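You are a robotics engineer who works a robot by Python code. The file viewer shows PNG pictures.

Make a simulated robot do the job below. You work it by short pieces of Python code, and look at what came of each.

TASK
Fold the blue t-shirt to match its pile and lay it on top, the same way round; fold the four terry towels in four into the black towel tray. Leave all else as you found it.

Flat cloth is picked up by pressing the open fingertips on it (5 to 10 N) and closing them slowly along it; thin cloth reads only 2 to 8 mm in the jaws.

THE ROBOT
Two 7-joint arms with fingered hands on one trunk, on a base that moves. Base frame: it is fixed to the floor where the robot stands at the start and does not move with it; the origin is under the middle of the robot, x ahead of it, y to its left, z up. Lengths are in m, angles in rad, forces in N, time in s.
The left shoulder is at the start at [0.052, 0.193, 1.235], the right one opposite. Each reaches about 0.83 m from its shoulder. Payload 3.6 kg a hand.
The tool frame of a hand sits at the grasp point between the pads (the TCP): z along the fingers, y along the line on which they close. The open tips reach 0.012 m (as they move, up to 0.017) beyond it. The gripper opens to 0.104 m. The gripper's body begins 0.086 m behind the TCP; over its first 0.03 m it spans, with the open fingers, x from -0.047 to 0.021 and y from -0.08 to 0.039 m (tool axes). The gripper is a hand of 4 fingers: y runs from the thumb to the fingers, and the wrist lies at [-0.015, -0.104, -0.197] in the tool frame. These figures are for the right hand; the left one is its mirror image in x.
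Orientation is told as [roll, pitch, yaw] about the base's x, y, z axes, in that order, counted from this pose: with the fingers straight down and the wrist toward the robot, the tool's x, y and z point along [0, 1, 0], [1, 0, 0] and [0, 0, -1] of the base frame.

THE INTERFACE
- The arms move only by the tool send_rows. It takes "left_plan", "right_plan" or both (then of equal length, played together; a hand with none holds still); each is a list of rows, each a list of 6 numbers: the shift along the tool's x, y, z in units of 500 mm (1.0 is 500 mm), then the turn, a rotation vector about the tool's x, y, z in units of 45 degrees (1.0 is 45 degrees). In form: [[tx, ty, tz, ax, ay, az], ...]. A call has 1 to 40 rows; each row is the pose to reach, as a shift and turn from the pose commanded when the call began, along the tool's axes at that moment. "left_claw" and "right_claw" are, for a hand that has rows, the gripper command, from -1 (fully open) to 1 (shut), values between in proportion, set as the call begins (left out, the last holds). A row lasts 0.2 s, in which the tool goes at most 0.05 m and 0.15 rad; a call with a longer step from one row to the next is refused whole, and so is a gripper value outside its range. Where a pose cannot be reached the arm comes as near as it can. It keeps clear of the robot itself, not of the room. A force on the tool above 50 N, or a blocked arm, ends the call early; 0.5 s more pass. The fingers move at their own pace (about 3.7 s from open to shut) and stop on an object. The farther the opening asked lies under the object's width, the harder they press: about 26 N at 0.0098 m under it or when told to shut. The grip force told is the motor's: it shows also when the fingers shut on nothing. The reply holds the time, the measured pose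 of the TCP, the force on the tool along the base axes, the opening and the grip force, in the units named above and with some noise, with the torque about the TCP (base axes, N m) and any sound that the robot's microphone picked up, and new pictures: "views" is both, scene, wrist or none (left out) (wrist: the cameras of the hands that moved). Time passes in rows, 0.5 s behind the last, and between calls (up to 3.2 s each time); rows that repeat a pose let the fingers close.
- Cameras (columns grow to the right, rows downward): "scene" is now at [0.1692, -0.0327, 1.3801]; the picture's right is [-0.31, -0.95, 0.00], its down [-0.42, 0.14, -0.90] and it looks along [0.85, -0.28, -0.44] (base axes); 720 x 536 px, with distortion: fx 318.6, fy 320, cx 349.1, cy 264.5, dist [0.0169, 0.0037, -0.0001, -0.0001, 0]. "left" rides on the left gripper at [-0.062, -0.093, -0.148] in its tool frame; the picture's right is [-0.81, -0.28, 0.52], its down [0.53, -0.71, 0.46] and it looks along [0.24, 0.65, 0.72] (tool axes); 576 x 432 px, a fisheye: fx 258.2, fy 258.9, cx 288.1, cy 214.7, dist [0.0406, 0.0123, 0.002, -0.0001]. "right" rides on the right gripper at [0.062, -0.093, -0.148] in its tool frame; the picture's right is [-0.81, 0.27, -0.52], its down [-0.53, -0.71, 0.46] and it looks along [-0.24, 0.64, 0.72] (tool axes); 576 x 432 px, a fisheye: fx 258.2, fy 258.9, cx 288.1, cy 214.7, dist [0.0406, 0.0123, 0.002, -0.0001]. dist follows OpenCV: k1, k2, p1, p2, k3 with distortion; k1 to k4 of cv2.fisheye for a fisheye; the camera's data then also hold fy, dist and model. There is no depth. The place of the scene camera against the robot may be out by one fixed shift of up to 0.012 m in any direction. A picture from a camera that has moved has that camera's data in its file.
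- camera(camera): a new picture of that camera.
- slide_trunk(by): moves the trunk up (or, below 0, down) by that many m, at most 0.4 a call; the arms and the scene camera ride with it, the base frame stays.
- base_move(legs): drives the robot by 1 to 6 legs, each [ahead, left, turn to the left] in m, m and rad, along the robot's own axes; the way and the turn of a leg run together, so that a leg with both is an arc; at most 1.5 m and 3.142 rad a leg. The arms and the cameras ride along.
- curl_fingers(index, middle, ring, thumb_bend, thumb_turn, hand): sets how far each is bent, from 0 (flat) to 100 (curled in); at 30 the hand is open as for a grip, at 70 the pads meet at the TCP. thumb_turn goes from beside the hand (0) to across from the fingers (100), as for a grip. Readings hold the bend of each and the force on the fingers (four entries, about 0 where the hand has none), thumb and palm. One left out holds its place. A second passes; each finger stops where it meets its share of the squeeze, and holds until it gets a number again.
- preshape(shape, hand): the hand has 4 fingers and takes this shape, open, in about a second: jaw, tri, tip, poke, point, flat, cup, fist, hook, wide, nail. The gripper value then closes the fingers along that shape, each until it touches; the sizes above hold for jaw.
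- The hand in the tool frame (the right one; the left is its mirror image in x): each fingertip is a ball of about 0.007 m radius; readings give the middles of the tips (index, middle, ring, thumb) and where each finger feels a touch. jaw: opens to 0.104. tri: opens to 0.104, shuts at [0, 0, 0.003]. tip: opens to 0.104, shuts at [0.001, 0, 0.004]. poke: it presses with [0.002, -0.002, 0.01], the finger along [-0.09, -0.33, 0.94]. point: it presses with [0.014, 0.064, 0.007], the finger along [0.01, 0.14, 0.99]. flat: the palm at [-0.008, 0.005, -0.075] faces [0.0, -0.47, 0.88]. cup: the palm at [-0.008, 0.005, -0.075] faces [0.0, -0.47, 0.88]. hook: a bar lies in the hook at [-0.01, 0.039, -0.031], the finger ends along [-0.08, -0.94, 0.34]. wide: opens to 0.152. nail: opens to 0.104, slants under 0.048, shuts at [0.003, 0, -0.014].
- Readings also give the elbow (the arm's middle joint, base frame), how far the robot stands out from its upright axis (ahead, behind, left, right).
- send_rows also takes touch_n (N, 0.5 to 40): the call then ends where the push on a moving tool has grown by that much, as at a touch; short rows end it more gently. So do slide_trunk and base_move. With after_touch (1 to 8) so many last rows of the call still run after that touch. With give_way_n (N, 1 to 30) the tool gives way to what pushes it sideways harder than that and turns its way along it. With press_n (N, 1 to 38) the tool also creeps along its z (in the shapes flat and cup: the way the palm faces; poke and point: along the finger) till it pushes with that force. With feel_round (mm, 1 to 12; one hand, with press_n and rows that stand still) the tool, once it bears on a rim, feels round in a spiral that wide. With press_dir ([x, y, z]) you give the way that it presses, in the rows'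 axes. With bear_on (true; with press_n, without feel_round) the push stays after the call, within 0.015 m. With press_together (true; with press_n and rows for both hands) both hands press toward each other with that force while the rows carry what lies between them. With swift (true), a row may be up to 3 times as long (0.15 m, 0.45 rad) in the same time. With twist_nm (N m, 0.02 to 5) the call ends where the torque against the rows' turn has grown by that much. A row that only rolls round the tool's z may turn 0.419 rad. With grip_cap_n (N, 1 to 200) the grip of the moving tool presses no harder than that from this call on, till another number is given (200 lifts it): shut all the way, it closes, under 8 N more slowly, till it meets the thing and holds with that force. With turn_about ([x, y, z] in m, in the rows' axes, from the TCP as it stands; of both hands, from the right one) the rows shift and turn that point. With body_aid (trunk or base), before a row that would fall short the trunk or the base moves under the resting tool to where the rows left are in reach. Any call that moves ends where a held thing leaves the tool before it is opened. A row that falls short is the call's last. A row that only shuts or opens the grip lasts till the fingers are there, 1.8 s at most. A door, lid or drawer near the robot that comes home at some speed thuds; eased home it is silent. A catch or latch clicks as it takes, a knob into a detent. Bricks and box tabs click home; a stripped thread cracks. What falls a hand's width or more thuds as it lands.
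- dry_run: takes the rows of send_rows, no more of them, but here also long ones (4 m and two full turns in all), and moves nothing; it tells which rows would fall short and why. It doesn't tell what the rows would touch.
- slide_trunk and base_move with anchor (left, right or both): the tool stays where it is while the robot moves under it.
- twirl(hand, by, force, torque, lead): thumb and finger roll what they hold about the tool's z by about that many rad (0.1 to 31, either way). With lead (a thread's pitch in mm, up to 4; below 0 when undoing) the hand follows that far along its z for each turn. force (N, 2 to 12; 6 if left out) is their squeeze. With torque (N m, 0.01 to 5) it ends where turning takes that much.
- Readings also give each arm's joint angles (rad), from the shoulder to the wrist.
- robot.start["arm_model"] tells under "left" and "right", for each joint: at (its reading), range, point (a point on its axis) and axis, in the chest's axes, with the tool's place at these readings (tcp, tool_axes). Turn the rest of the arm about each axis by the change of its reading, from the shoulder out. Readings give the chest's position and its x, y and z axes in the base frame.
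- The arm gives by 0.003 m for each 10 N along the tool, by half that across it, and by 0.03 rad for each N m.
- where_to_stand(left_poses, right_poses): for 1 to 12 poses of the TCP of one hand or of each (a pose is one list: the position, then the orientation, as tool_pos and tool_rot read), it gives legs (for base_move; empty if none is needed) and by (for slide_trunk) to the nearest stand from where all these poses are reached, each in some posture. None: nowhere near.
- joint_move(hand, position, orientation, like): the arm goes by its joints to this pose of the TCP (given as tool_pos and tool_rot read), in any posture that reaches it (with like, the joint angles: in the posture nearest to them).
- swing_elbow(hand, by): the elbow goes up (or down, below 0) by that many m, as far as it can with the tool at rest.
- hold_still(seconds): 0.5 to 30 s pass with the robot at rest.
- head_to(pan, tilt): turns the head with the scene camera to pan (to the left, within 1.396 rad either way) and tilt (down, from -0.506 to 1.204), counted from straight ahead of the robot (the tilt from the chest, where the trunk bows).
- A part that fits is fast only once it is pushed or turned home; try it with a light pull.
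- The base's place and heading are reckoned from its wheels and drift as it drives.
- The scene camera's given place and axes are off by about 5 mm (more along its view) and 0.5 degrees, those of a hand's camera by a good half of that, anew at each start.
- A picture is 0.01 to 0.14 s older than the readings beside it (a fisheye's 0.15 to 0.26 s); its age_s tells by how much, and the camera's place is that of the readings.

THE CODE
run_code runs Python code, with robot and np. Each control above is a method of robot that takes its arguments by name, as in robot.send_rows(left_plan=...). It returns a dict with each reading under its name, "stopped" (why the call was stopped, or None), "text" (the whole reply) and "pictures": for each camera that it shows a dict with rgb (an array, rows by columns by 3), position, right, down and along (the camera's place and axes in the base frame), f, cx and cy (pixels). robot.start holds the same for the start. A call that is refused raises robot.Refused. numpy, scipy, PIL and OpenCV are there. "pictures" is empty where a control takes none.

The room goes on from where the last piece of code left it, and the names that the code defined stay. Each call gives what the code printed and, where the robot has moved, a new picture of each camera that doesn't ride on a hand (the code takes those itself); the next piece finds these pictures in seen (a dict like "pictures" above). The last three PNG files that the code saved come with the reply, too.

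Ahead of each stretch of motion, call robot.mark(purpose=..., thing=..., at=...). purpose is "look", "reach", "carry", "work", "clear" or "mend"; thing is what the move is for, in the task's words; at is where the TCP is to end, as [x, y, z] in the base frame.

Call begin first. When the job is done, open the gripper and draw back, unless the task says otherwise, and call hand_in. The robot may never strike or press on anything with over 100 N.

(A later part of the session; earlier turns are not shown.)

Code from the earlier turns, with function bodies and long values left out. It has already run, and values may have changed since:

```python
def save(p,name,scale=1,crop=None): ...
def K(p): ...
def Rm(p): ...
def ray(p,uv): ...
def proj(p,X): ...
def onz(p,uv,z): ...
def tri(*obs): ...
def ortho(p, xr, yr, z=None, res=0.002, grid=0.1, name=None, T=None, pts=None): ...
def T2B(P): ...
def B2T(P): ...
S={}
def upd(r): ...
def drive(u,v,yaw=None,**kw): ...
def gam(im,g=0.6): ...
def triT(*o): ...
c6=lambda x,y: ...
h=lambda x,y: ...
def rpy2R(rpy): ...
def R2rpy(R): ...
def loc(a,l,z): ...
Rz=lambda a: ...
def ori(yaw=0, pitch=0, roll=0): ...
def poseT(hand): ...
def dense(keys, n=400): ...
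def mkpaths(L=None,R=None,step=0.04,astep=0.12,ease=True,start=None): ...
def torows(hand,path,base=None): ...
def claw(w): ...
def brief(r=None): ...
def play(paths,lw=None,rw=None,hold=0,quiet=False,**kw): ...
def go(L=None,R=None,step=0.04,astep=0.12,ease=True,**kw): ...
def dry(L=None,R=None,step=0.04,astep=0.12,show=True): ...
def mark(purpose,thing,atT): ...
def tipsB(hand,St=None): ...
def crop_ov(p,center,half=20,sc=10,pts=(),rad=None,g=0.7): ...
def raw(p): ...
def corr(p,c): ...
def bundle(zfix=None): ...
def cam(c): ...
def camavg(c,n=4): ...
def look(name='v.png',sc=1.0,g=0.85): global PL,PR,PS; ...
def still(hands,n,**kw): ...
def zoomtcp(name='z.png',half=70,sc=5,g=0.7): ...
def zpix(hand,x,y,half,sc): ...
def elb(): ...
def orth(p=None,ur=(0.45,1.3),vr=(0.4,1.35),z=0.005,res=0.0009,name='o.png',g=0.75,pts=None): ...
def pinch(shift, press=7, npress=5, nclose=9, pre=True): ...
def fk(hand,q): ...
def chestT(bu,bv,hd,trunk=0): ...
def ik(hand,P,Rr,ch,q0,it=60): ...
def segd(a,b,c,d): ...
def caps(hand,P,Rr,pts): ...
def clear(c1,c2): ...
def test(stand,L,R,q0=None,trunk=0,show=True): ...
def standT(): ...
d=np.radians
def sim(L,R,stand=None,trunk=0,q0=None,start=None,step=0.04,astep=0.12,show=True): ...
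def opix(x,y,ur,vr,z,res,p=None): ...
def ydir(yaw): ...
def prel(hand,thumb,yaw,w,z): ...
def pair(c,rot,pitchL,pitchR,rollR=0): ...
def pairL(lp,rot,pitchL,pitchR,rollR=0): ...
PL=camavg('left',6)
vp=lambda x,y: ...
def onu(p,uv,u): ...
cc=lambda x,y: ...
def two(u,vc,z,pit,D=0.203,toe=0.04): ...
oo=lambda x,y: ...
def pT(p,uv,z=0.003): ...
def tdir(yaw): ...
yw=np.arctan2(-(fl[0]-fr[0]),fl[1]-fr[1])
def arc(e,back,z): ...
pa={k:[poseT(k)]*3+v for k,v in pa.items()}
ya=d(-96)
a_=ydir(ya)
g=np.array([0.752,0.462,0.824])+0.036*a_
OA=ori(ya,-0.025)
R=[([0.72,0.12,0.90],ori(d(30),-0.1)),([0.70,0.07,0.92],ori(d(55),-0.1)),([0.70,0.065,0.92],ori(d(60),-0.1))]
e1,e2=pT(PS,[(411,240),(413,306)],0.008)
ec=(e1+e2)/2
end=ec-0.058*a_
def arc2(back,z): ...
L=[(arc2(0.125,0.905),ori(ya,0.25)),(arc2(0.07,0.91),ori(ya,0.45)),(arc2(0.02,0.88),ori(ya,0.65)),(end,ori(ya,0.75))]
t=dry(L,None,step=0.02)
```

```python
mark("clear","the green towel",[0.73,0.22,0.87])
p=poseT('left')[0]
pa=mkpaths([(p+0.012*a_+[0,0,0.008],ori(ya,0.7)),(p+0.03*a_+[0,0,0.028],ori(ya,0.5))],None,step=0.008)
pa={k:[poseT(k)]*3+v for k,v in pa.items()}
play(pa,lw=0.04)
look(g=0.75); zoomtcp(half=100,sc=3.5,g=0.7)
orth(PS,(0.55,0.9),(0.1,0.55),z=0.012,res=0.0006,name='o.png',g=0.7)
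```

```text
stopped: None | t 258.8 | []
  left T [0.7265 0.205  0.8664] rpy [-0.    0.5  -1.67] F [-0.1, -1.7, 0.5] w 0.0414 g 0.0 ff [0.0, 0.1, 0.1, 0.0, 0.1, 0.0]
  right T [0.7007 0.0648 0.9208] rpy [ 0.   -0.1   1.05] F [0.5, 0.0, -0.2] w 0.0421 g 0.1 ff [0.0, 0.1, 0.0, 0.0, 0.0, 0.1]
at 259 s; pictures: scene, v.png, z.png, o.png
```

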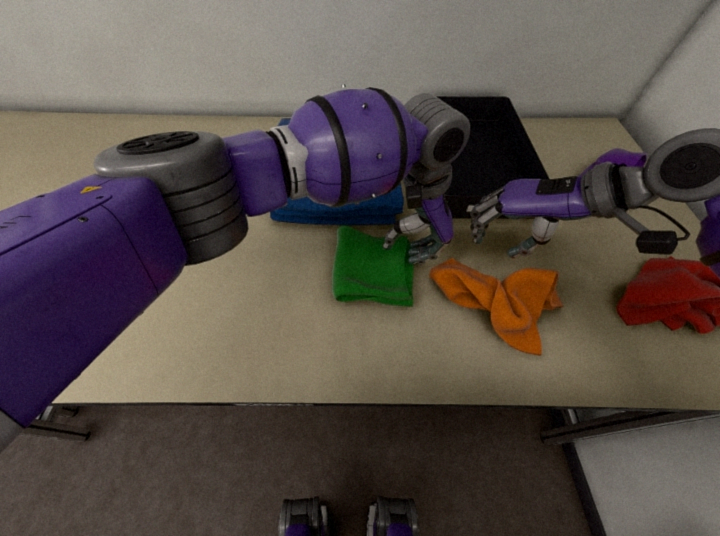

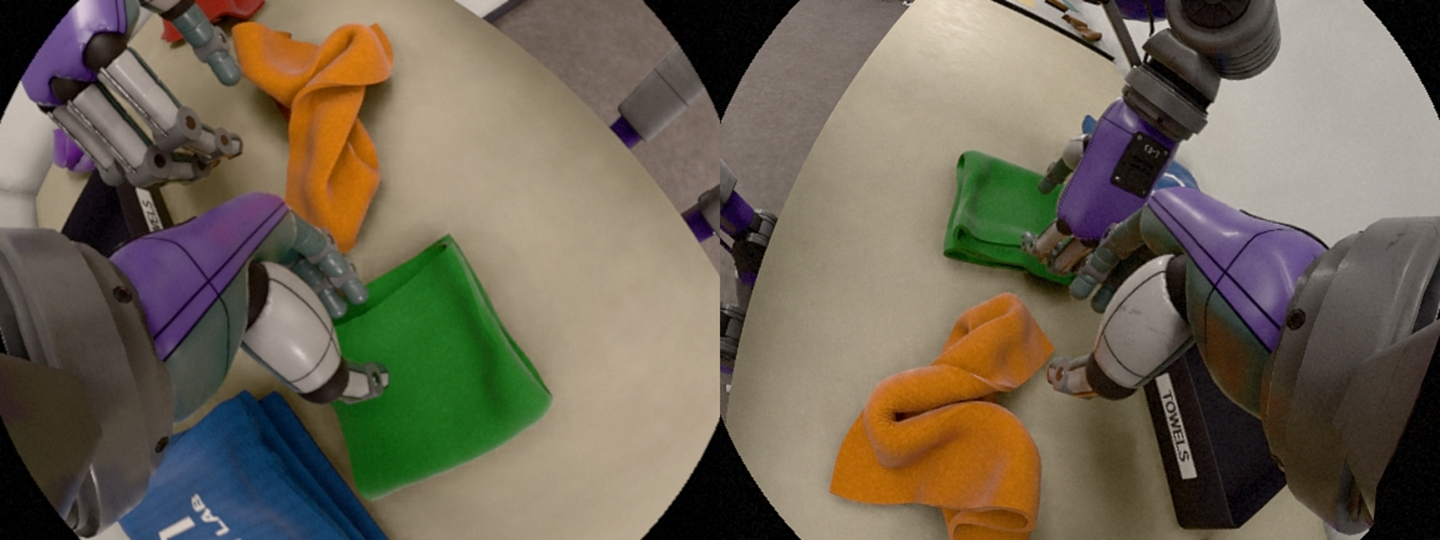

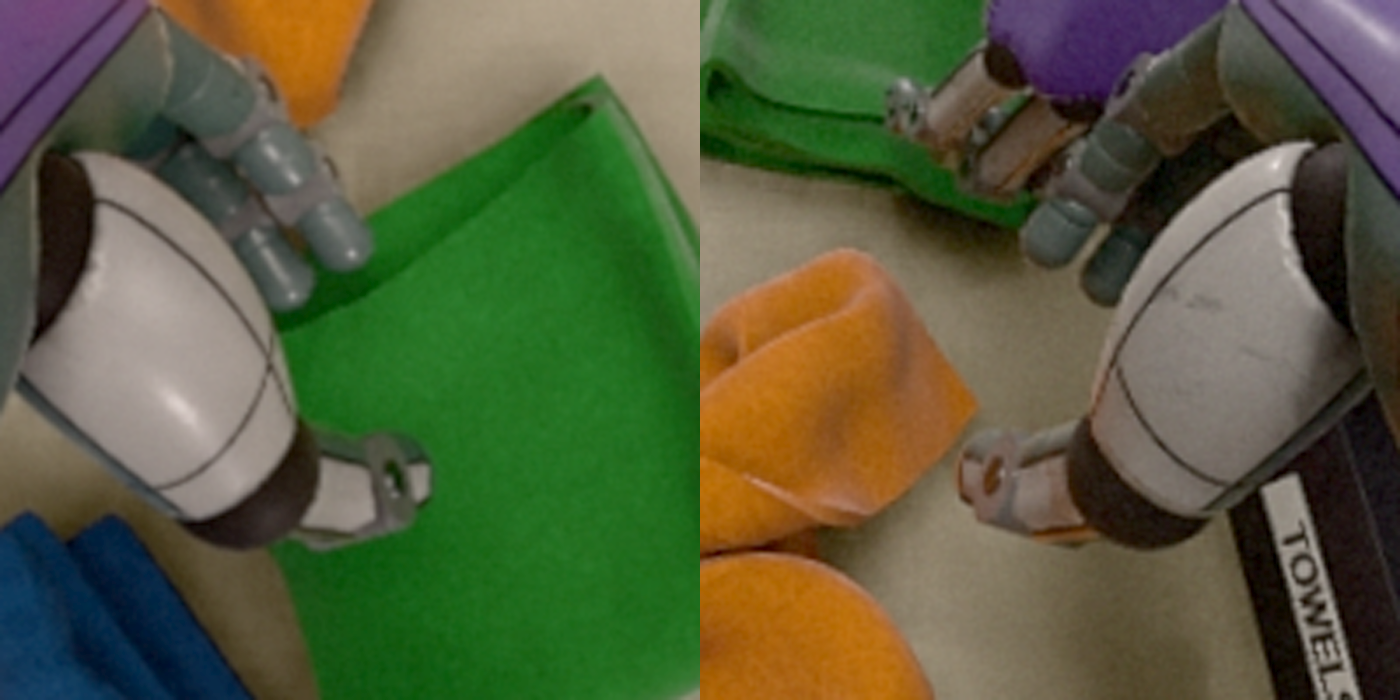

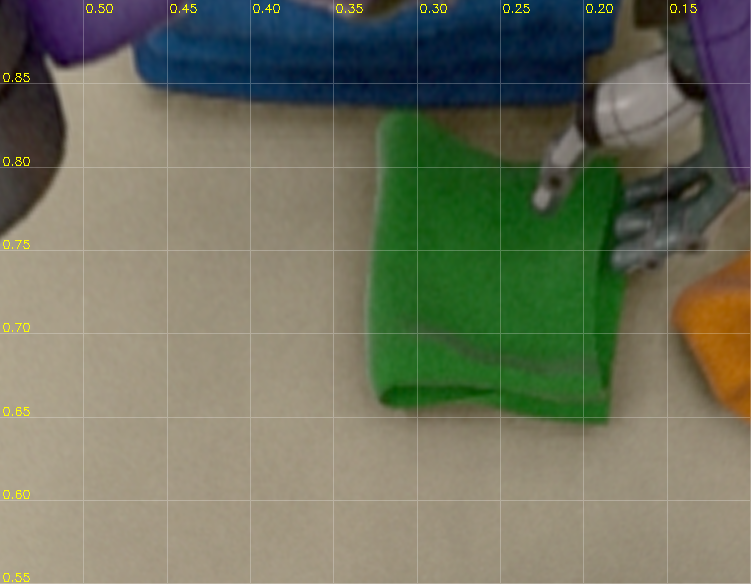

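```python
yb=d(88); OB=ori(yb,0.12,0.06)
g=np.array([0.731,0.315,0.833])
L=[([0.70,0.36,0.92],ori(d(-70),0.15)),([0.65,0.50,0.93],ori(d(-35),-0.1)),([0.63,0.55,0.93],ori(d(-20),-0.2)),([0.62,0.56,0.93],ori(d(-15),-0.2))]
R=[([0.71,0.12,0.915],ori(d(68),-0.05)),([0.725,0.25,0.895],ori(d(82),0.08)),(g+[0,-0.003,0.025],OB),(g,OB)]
sim(L,R); t=dry(L,R)
if 'every row' in t:
    mark("reach","the folded green towel",list(g))
    go(L,R,step=0.035,rw=0.036); elb()
    pinch({'right':[0,-0.004,0]},nclose=9,press=7,npress=7); print(S['right_fingertips'])
    mark("carry","the folded green towel",[1.09,0.005,0.84])
    p=poseT('right')[0]
    go(None,[(p+[0,-0.005,0.03],OB),(p+[0,-0.02,0.065],ori(yb,0.05))],step=0.015)
    look(g=0.75); zoomtcp(half=100,sc=3.5,g=0.7)
```

```text
sim: max err [0.0002 0.0003] min clear 0.062 min elbow z [1.1233 1.0334] q end [ 1.   1.7 -1.2  2.5  0.1 -0.6  1.3] [ 1.2  0.3 -1.   1.4  1.2 -1.3 -0.7]
15 rows: every row is in reach
stopped: None | t 262.5 | []
  left T [0.62   0.56   0.9287] rpy [-0.01 -0.2  -0.26] F [0.4, -0.6, 0.6] w 0.0414 g 0.0 ff [0.0, 0.0, 0.0, 0.0, 0.0, 0.0]
  right T [0.731  0.3151 0.8322] rpy [0.07 0.12 1.54] F [0.4, 0.0, 0.1] w 0.036 g 0.0 ff [0.0, 0.1, 0.0, 0.0, 0.0, 0.1]
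  elbows T [0.3147 0.805  1.231 ] [0.5353 0.0464 1.036 ]
stopped: None | t 264.4 | []
  left T [0.62   0.56   0.9287] rpy [-0.01 -0.2  -0.26] F [-0.1, -0.6, 0.6] w 0.0414 g 0.0 ff [0.0, 0.0, 0.1, 0.0, 0.0, 0.0]
  right T [0.7297 0.3135 0.8185] rpy [0.06 0.12 1.54] F [1.0, 0.7, 4.7] w 0.0367 g 0.1 ff [0.0, 0.1, 0.0, 0.0, 0.0, 0.0]
stopped: None | t 268.1 | []
  left T [0.6197 0.5599 0.9288] rpy [-0.01 -0.2  -0.26] F [-0.1, -0.6, 0.7] w 0.0414 g 0.0 ff [0.1, 0.0, 0.0, 0.0, 0.1, 0.1]
  right T [0.7304 0.3096 0.8211] rpy [0.06 0.12 1.54] F [0.5, 1.8, 6.7] w 0.0 g 25.4 ff [0.0, 0.0, 0.0, 0.0, 0.0, 0.0]
[[0.0056, 0.0016, 0.0036], [-0.0071, 0.0011, 0.0033], [-0.0273, -0.0004, 0.001], [-0.0002, -0.017, 0.003]]
stopped: None | t 269.8 | []
  left T [0.6199 0.56   0.9289] rpy [-0.01 -0.2  -0.26] F [0.2, -0.8, 0.7] w 0.0414 g 0.1 ff [0.0, 0.1, 0.0, 0.1, 0.0, 0.0]
  right T [0.73   0.289  0.8831] rpy [0.   0.05 1.54] F [0.4, 0.3, -0.4] w 0.0 g 25.8 ff [0.1, 0.0, 0.0, 0.0, 0.1, 0.0]
at 270 s; pictures: scene, v.png, z.png
```

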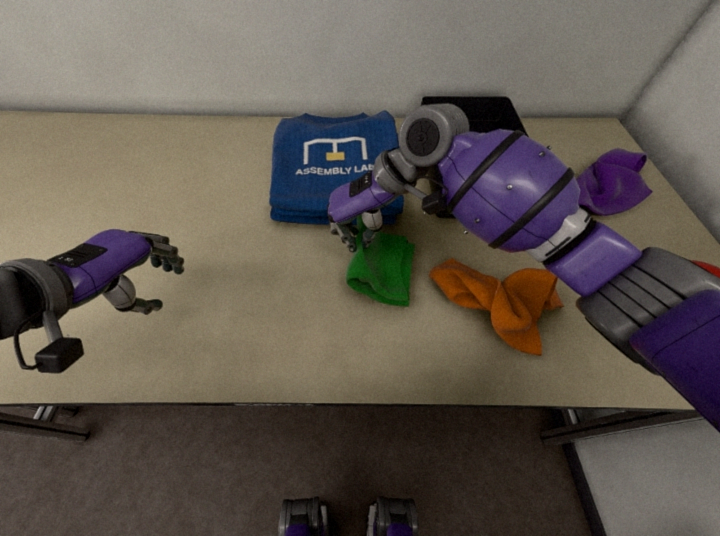

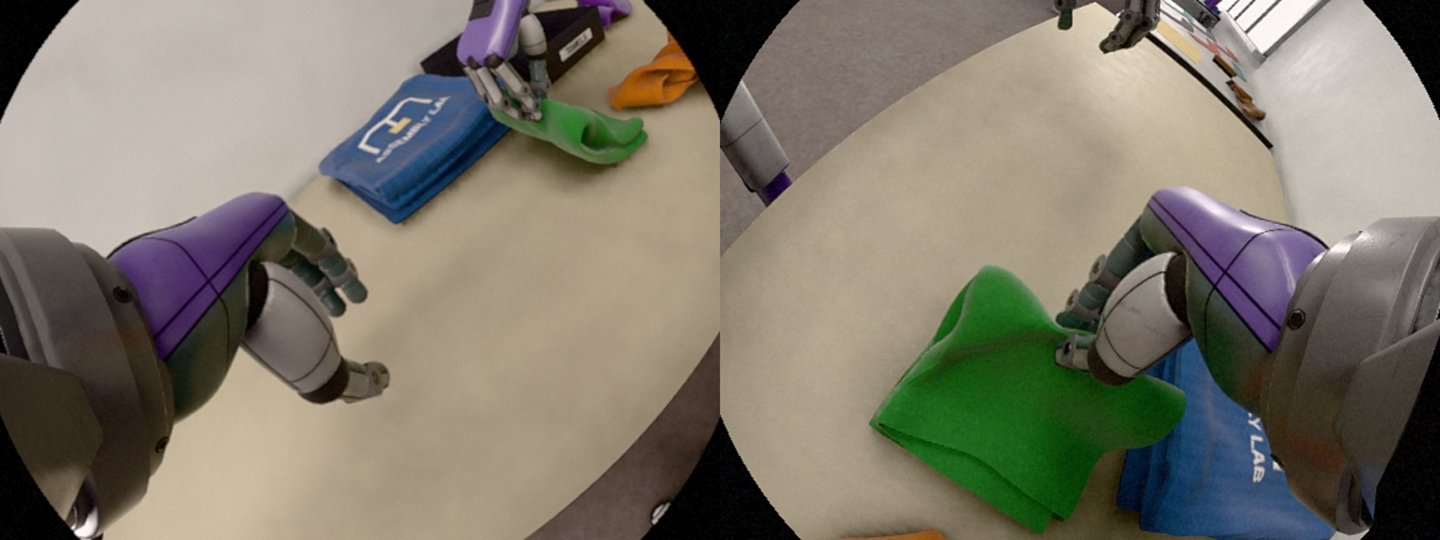

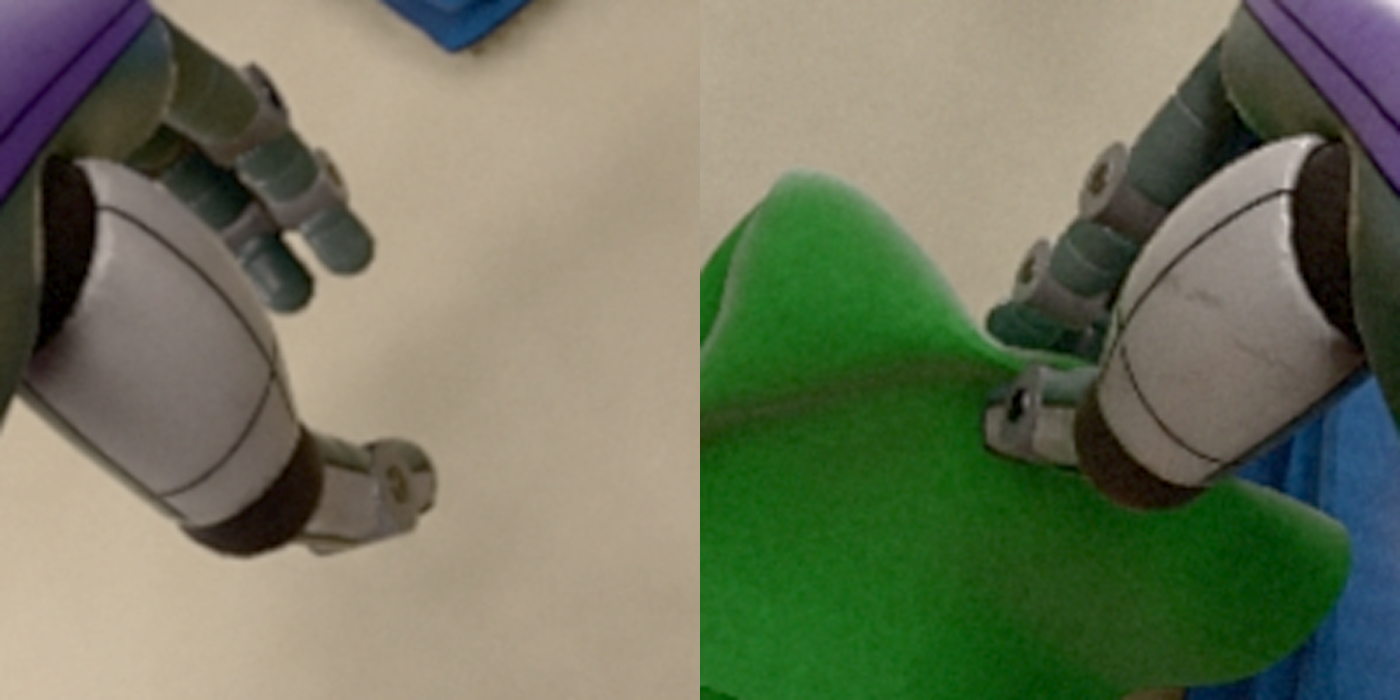

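```python
look()
print(standT(), poseT('right'), poseT('left'))
```

```text
(np.float64(0.25382317374999264), np.float64(0.2971690536840623), 0.0) (array([0.73  , 0.289 , 0.8831]), array([[-0.9994,  0.0337, -0.0058],
       [ 0.034 ,  0.998 , -0.0538],
       [ 0.004 , -0.054 , -0.9985]])) (array([0.6199, 0.56  , 0.9289]), array([[ 0.2575,  0.947 ,  0.1921],
       [ 0.9663, -0.2509, -0.0581],
       [-0.0069,  0.2006, -0.9796]]))
at 270 s; pictures: v.png
```

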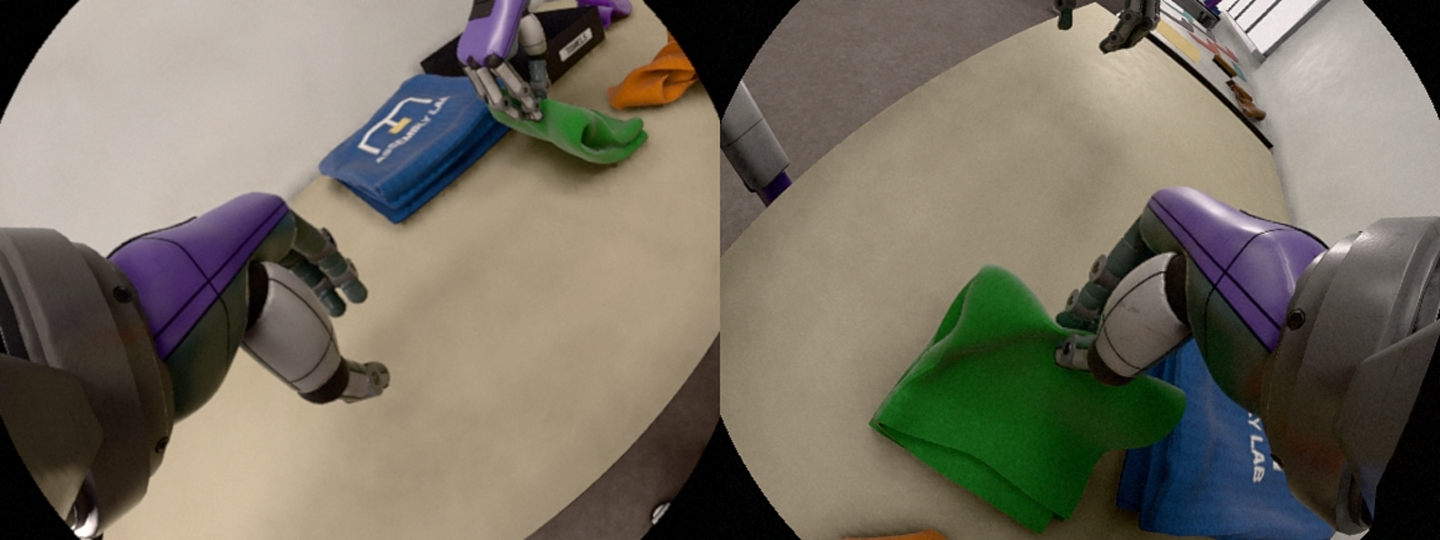

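```python
save(gam(PS['rgb'],0.75),'s.png',2.0)
orth(PS,(0.45,1.3),(-0.5,0.55),z=0.068,name='o.png')
print(S.keys())
```

```text
dict_keys(['stopped', 'time_s', 'left_tool_pos', 'left_tool_rot', 'left_force', 'left_torque', 'left_width', 'left_gripper_force', 'left_shape', 'left_bend', 'left_finger forces', 'left_fingertips', 'left_joint angles', 'left_elbow', 'right_tool_pos', 'right_tool_rot', 'right_force', 'right_torque', 'right_width', 'right_gripper_force', 'right_shape', 'right_bend', 'right_finger forces', 'right_fingertips', 'right_joint angles', 'right_elbow', 'trunk travel left (down, up)', 'robot x, y, heading', 'stands out', 'chest position', 'chest axes', 'head pan, tilt', "left joints allow a turn about the tool's z of", "right joints allow a turn about the tool's z of", 'left_mean force', 'right_mean force', 'left hand out of reach, approached as far as the arm can', 'stops so far', 'stopped in leg 1'])
at 270 s; pictures: s.png, o.png
```

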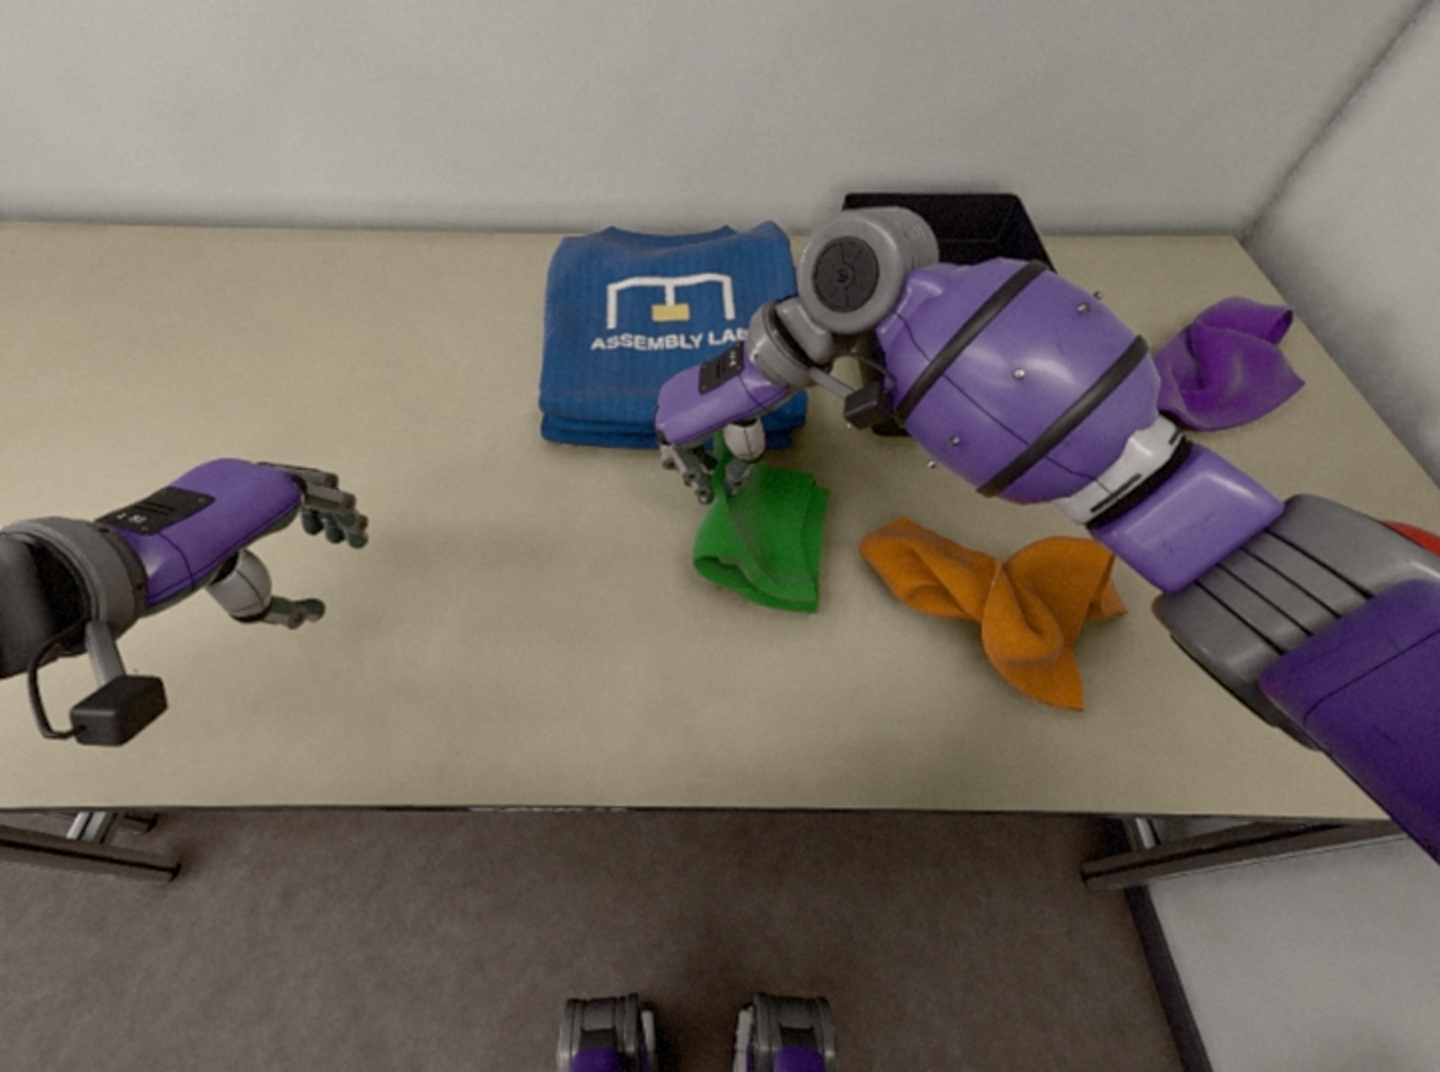

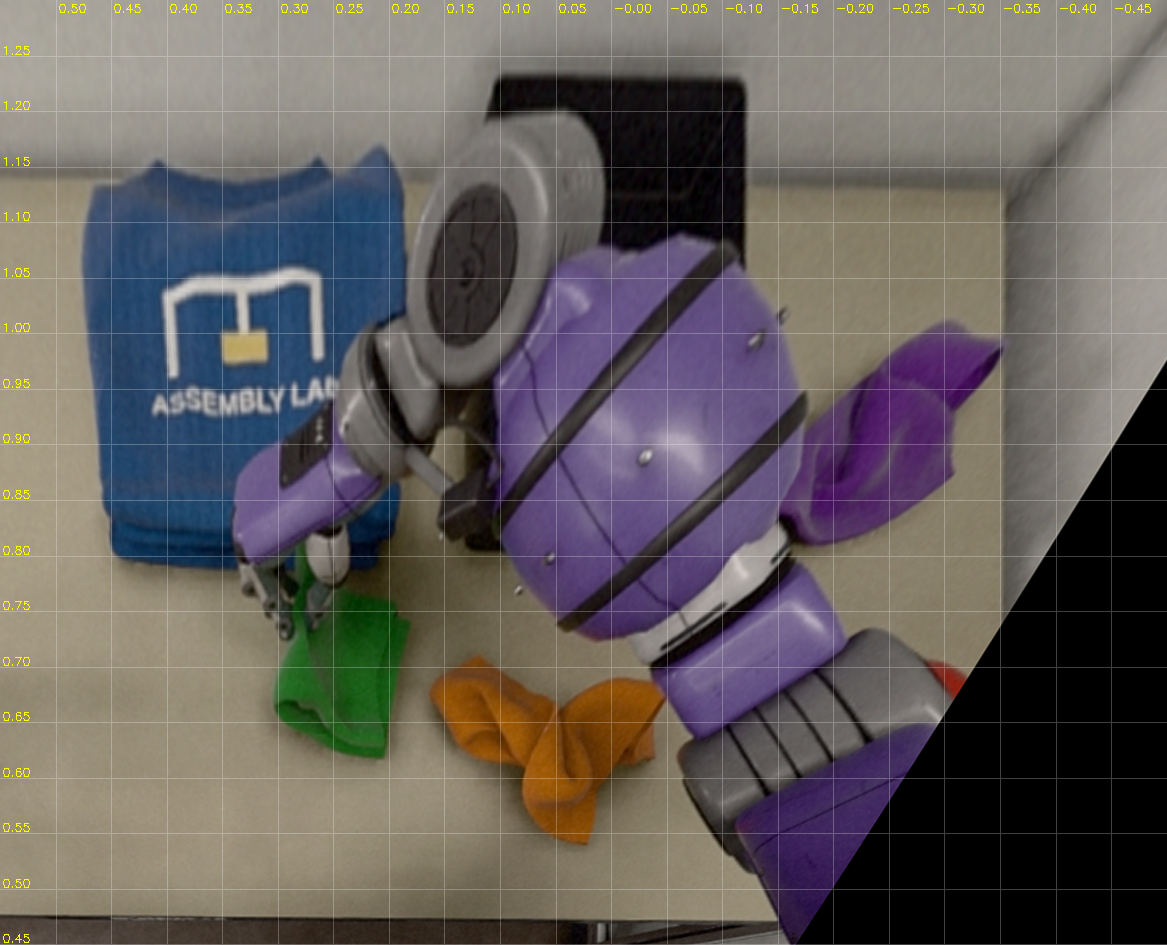

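```python
Rk=[((0.73,0.24,0.96),ori(d(85),0.0)),((0.74,0.18,1.03),ori(d(55),-0.12)),((0.78,0.10,1.06),ori(0,-0.3))]
t=dry(None,Rk); sim(None,Rk)
if 'every row' in t:
    mark('carry','folded green towel',(0.78,0.10,1.06))
    go(None,Rk,step=0.03,astep=0.11)
    look(); save(gam(PS['rgb'],0.75),'s.png',1.6)
```

```text
16 rows: every row is in reach
sim: max err [0. 0.] min clear 0.246 min elbow z [1.2407 1.044 ] q end [ 0.9  1.7 -1.2  2.5  0.1 -0.6  1.4] [ 1.   0.8 -0.5  2.3  0.5 -1.5  0.8]
stopped: None | t 274.1 | []
  left T [0.6199 0.5599 0.9288] rpy [-0.01 -0.2  -0.26] F [-0.2, -0.7, 0.6] w 0.0414 g 0.1 ff [0.1, 0.1, 0.1, 0.0, 0.0, 0.0]
  right T [0.7801 0.0999 1.0592] rpy [-0.  -0.3 -0. ] F [0.0, 0.0, -0.5] w 0.0 g 25.6 ff [0.0, 0.0, 0.0, 0.0, 0.0, 0.0]
at 275 s; pictures: scene, v.png, s.png
```

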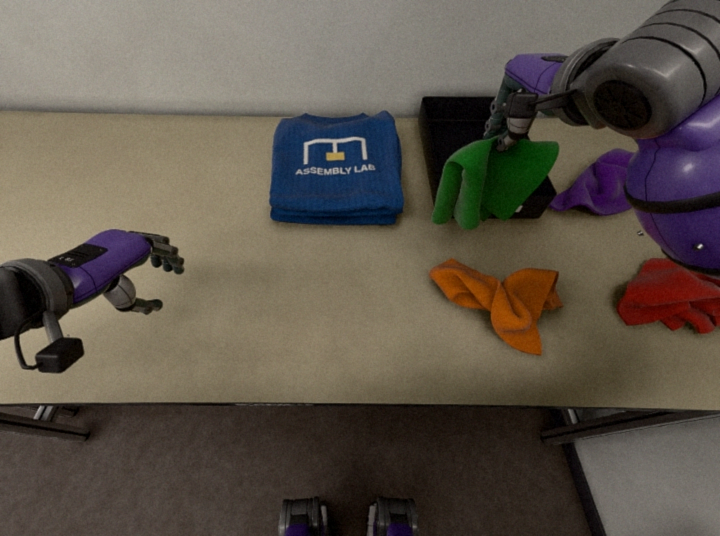

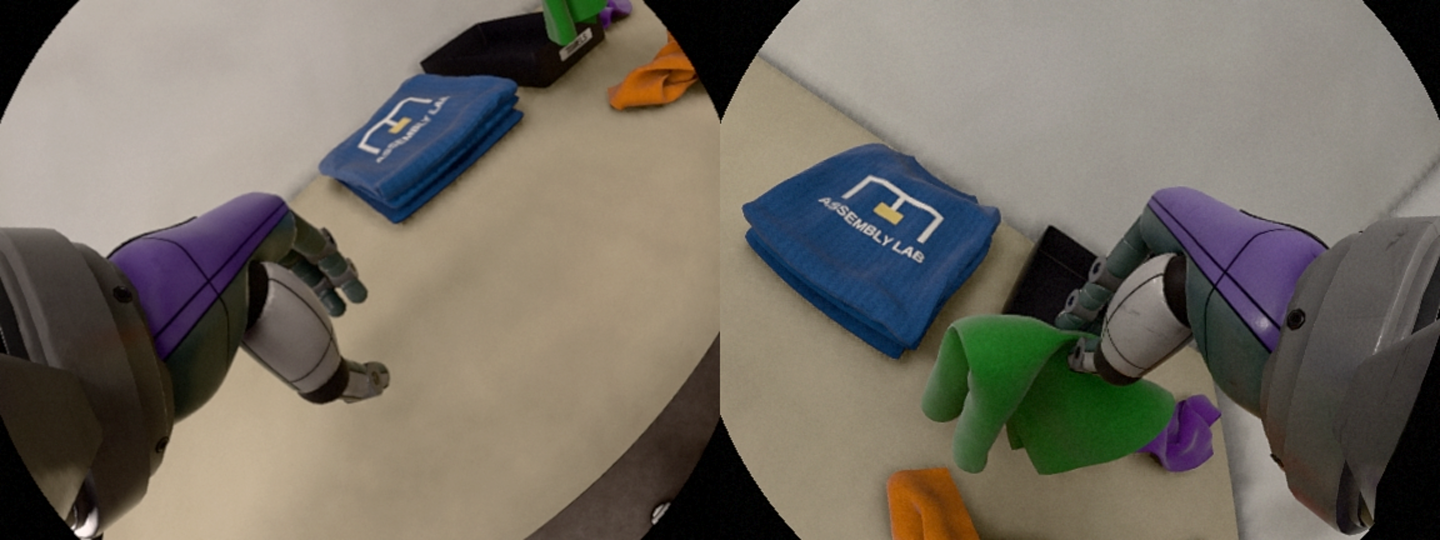

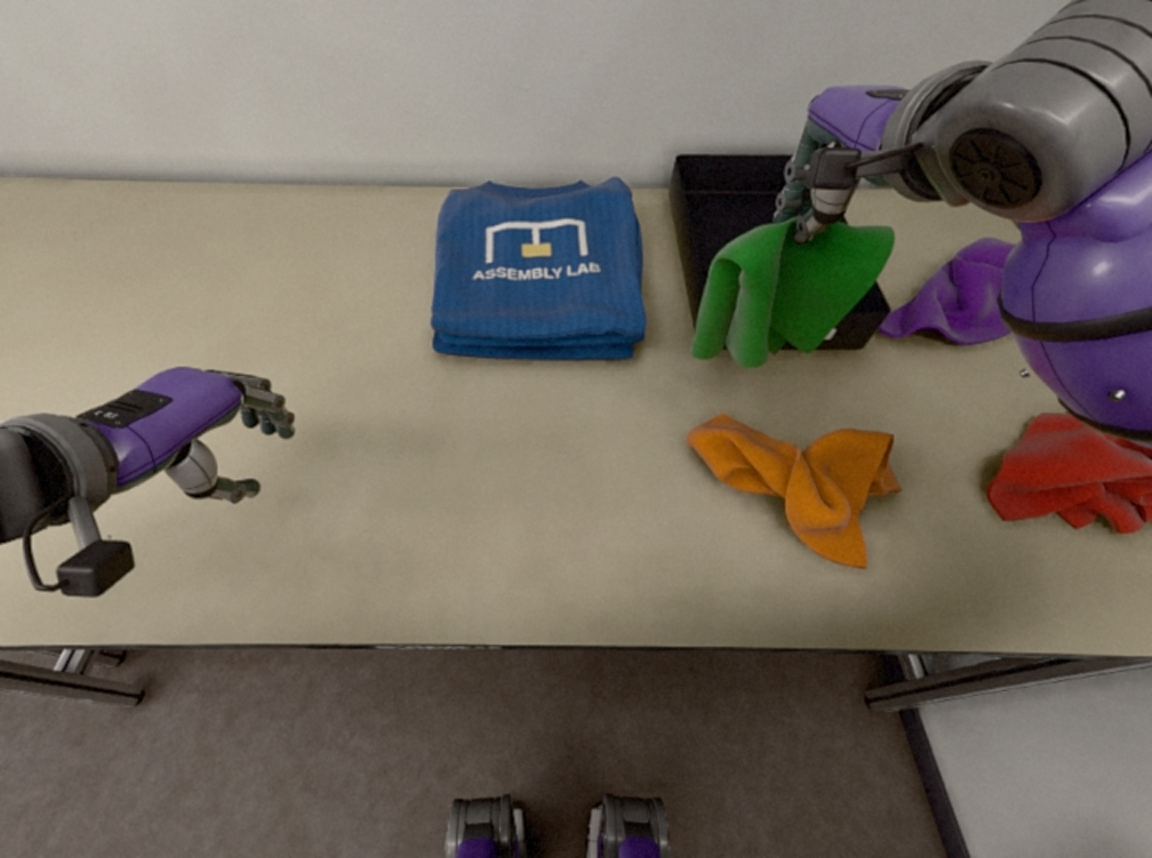

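```python
import cv2
def crop(p,x0,y0,x1,y1,sc=5,g=0.7):
    return cv2.resize(gam(p['rgb'],g)[y0:y1,x0:x1],None,fx=sc,fy=sc,interpolation=cv2.INTER_CUBIC)
a=crop(PS,420,120,580,240,5); b=crop(PR,150,230,390,390,3.75)
save(np.hstack([a,b]),'z.png',1)
```

```text
at 275 s; pictures: z.png
```

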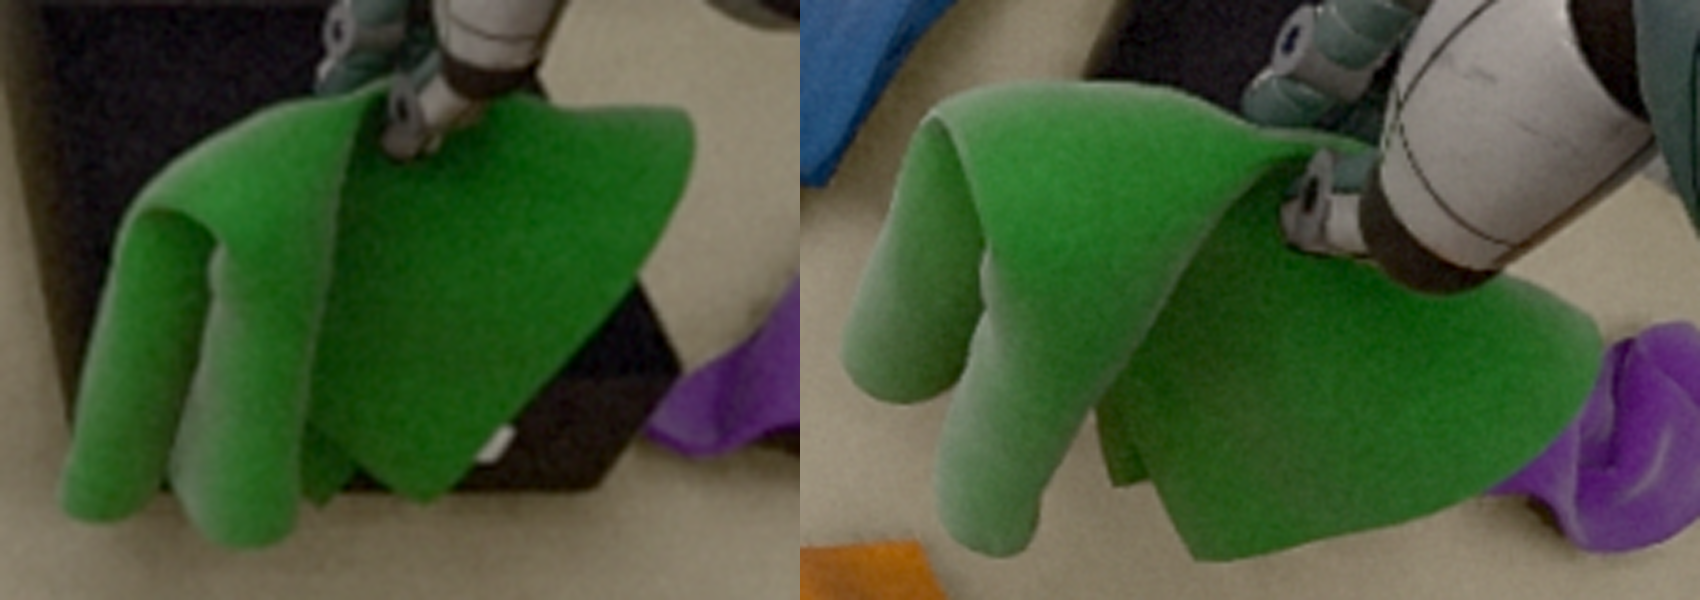

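```python
fa=lambda x,y:(420+(x+0.5)/5-0.5,120+(y+0.5)/5-0.5)
fb=lambda x,y:(150+(x-800+0.5)/3.75-0.5,230+(y+0.5)/3.75-0.5)
for nm,a,b in (('tube back',(105,515),(895,398)),('tube front',(250,540),(995,550)),('corner1',(425,503),(1197,560)),('corner2',(320,503),(1115,487)),('rwing',(690,120),(1600,330)),('lwing',(150,205),(935,118))):
    X,e=triT((PS,fa(*a)),(PR,fb(*b))); print(nm,np.round(X,3),np.round(X-poseT('right')[0],3),np.round(e,4))
# tray rim corners
for uv in ((677/1.6,156/1.6),): print(pT(PS,uv,0.068))
for st,tr in (((0.40,0.2,0),0),((0.40,0.2,0),-0.1),((0.41,0.2,0),-0.05),((0.41,0.2,0),-0.15)):
    for pit in (-0.3,-0.45):
        Lp=(np.array([0.62+st[0]-0.254,0.56+st[1]-0.297,0.93+tr]),poseT('left')[1])
        print(tr,pit,end=' '); test(st,Lp,(np.array([1.19,0.0,0.83]),ori(0,pit)),None,tr)
```

```text
tube back [0.767 0.134 0.894] [-0.013  0.034 -0.165] [[ 1.   0.5]
 [-0.9 -1.6]]
tube front [0.726 0.101 0.928] [-0.054  0.001 -0.131] [[ 1.8  0.4]
 [-2.2 -2.1]]
corner1 [0.746 0.041 0.925] [-0.034 -0.059 -0.134] [[-0.2  0. ]
 [ 0.3  0.1]]
corner2 [0.768 0.062 0.9  ] [-0.012 -0.038 -0.159] [[ 0.   0. ]
 [ 0.  -0.1]]
rwing [ 0.79  -0.     1.038] [ 0.01  -0.1   -0.022] [[ 0.3 -0.2]
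 [-0.4  0. ]]
lwing [0.749 0.162 1.041] [-0.031  0.062 -0.018] [[-0.2 -0.2]
 [ 0.1  0.7]]
[1.2263 0.1027 0.867 ]
0 -0.3 [0.4 0.2 0. ] err 0.000 0.024 clear 0.265 qL [ 0.9  1.7 -1.2  2.5  0.1 -0.6  1.4] qR [ 1.6  0.1 -2.2  0.3  1.6 -0.1  0.6] elb z 1.24 1.10
0 -0.45 [0.4 0.2 0. ] err 0.000 0.025 clear 0.265 qL [ 0.9  1.7 -1.2  2.5  0.1 -0.6  1.4] qR [ 1.3  0.1 -0.5  0.4  0.1 -0.2  0.4] elb z 1.24 1.11
-0.1 -0.3 [0.4 0.2 0. ] err 0.008 0.000 clear 0.265 qL [ 0.9  1.7 -1.1  2.5 -0.  -0.6  1.5] qR [ 1.5  0.3 -0.7  0.8  0.4 -0.7  0.4] elb z 1.16 0.99
-0.1 -0.45 [0.4 0.2 0. ] err 0.008 0.000 clear 0.265 qL [ 0.9  1.7 -1.1  2.5 -0.  -0.6  1.5] qR [ 1.4  0.3 -0.6  0.9  0.2 -0.6  0.5] elb z 1.16 0.96
-0.05 -0.3 [0.41 0.2  0.  ] err 0.002 0.000 clear 0.265 qL [ 0.9  1.7 -1.2  2.5  0.1 -0.6  1.4] qR [ 1.4  0.2 -0.7  0.6  0.4 -0.6  0.3] elb z 1.20 1.04
-0.05 -0.45 [0.41 0.2  0.  ] err 0.002 0.000 clear 0.265 qL [ 0.9  1.7 -1.2  2.5  0.1 -0.6  1.4] qR [ 1.3  0.3 -0.7  0.8  0.2 -0.4  0.5] elb z 1.20 1.01
-0.15 -0.3 [0.41 0.2  0.  ] err 0.014 0.000 clear 0.265 qL [ 0.9  1.8 -1.1  2.5 -0.1 -0.5  1.6] qR [ 1.6  0.4 -0.6  1.1  0.4 -0.9  0.4] elb z 1.11 0.94
-0.15 -0.45 [0.41 0.2  0.  ] err 0.014 0.000 clear 0.265 qL [ 0.9  1.8 -1.1  2.5 -0.1 -0.5  1.6] qR [ 1.5  0.4 -0.6  1.2  0.3 -0.8  0.5] elb z 1.11 0.91
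at 275 s; pictures: none, as the robot has not moved
```

```python
mark('carry','folded green towel',(0.935,0.02,1.06))
r=drive(0.408,0.217)
look(); save(gam(PS['rgb'],0.6),'s.png',2); brief()
```

```text
leg [ 0.154 -0.08   0.   ] stopped None now T [0.398  0.2242] 0.273
  left T [0.7692 0.4834 0.9287] rpy [-0.01 -0.2  -0.26] F [-0.3, -0.7, 0.5] w 0.0414 g 0.1 ff [0.0, 0.1, 0.1, 0.0, 0.0, 0.1]
  right T [0.9297 0.0236 1.059 ] rpy [ 0.  -0.3  0. ] F [0.8, -0.2, -0.8] w 0.0 g 26.2 ff [0.0, 0.0, 0.1, 0.0, 0.0, 0.1]
at 280 s; pictures: scene, v.png, s.png
```

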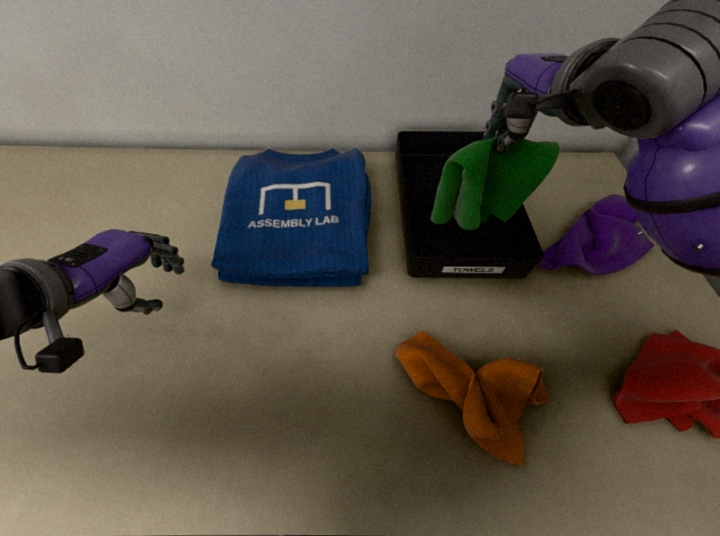

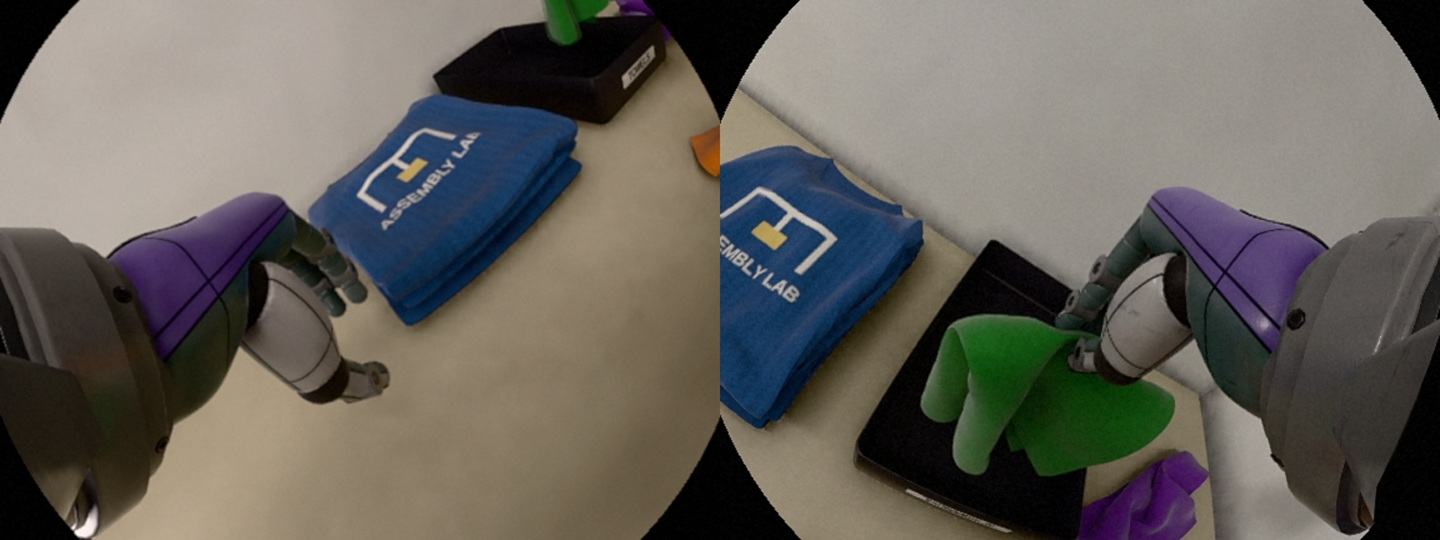

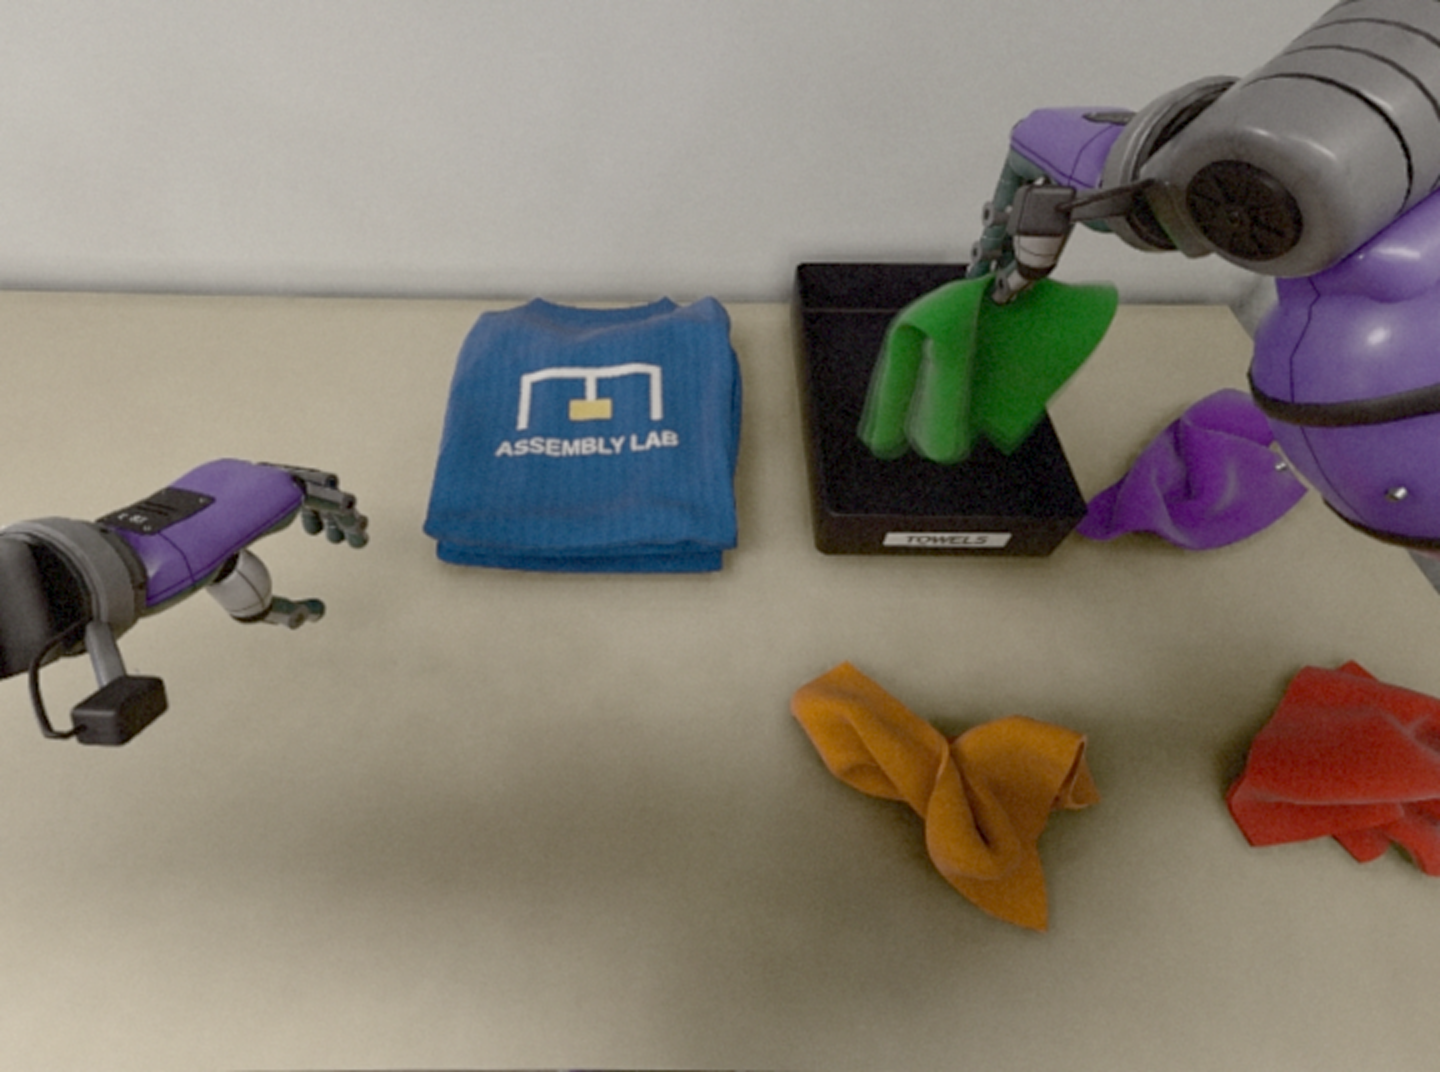

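```python
look()
s2=lambda x,y:((x+0.5)/2-0.5,(y+0.5)/2-0.5)
print('far-left rim',triT((PS,s2(797,265)),(PR,vp(992,240)),(PL,vp(433,76))))
print('near-left rim',triT((PS,s2(817,512)),(PR,vp(855,450)),(PL,vp(596,79))))
print('near-right rim',triT((PS,s2(1087,513)),(PL,vp(657,18))))
for nm,uv,z in (('NL rim',(817,512),0.068),('NR rim',(1087,513),0.068),('FL rim',(797,265),0.068),('NL foot',(818,553),0),('NR foot',(1050,555),0),('floor far',(850,311),0.005)):
    print(nm,pT(PS,s2(*uv),z))
print(poseT('right')[0],standT())
a=crop(PS,380,110,580,300,4.5,0.45); b=crop(PL,320,0,560,120,4,0.45)
save(a,'a.png'); save(b,'b.png')
```

```text
far-left rim (array([1.2236, 0.1045, 0.867 ]), [[0.3, 0.2], [-0.2, 0.0], [-0.3, -0.1]])
near-left rim (array([0.8628, 0.1123, 0.8677]), [[3.5, 0.5], [-3.9, -2.7], [-0.8, 0.7]])
near-right rim (array([ 0.8692, -0.1211,  0.8619]), [[-0.3, -1.0], [0.9, 0.3]])
NL rim [0.8643 0.1181 0.867 ]
NR rim [ 0.8635 -0.1171  0.867 ]
FL rim [1.2244 0.1051 0.867 ]
NL foot [0.8644 0.1066 0.799 ]
NR foot [ 0.8626 -0.1159  0.799 ]
floor far [1.2223 0.0297 0.804 ]
[0.9297 0.0236 1.059 ] (np.float64(0.3979872263018481), np.float64(0.22419689493960787), 0.0)
at 280 s; pictures: v.png, a.png, b.png
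```

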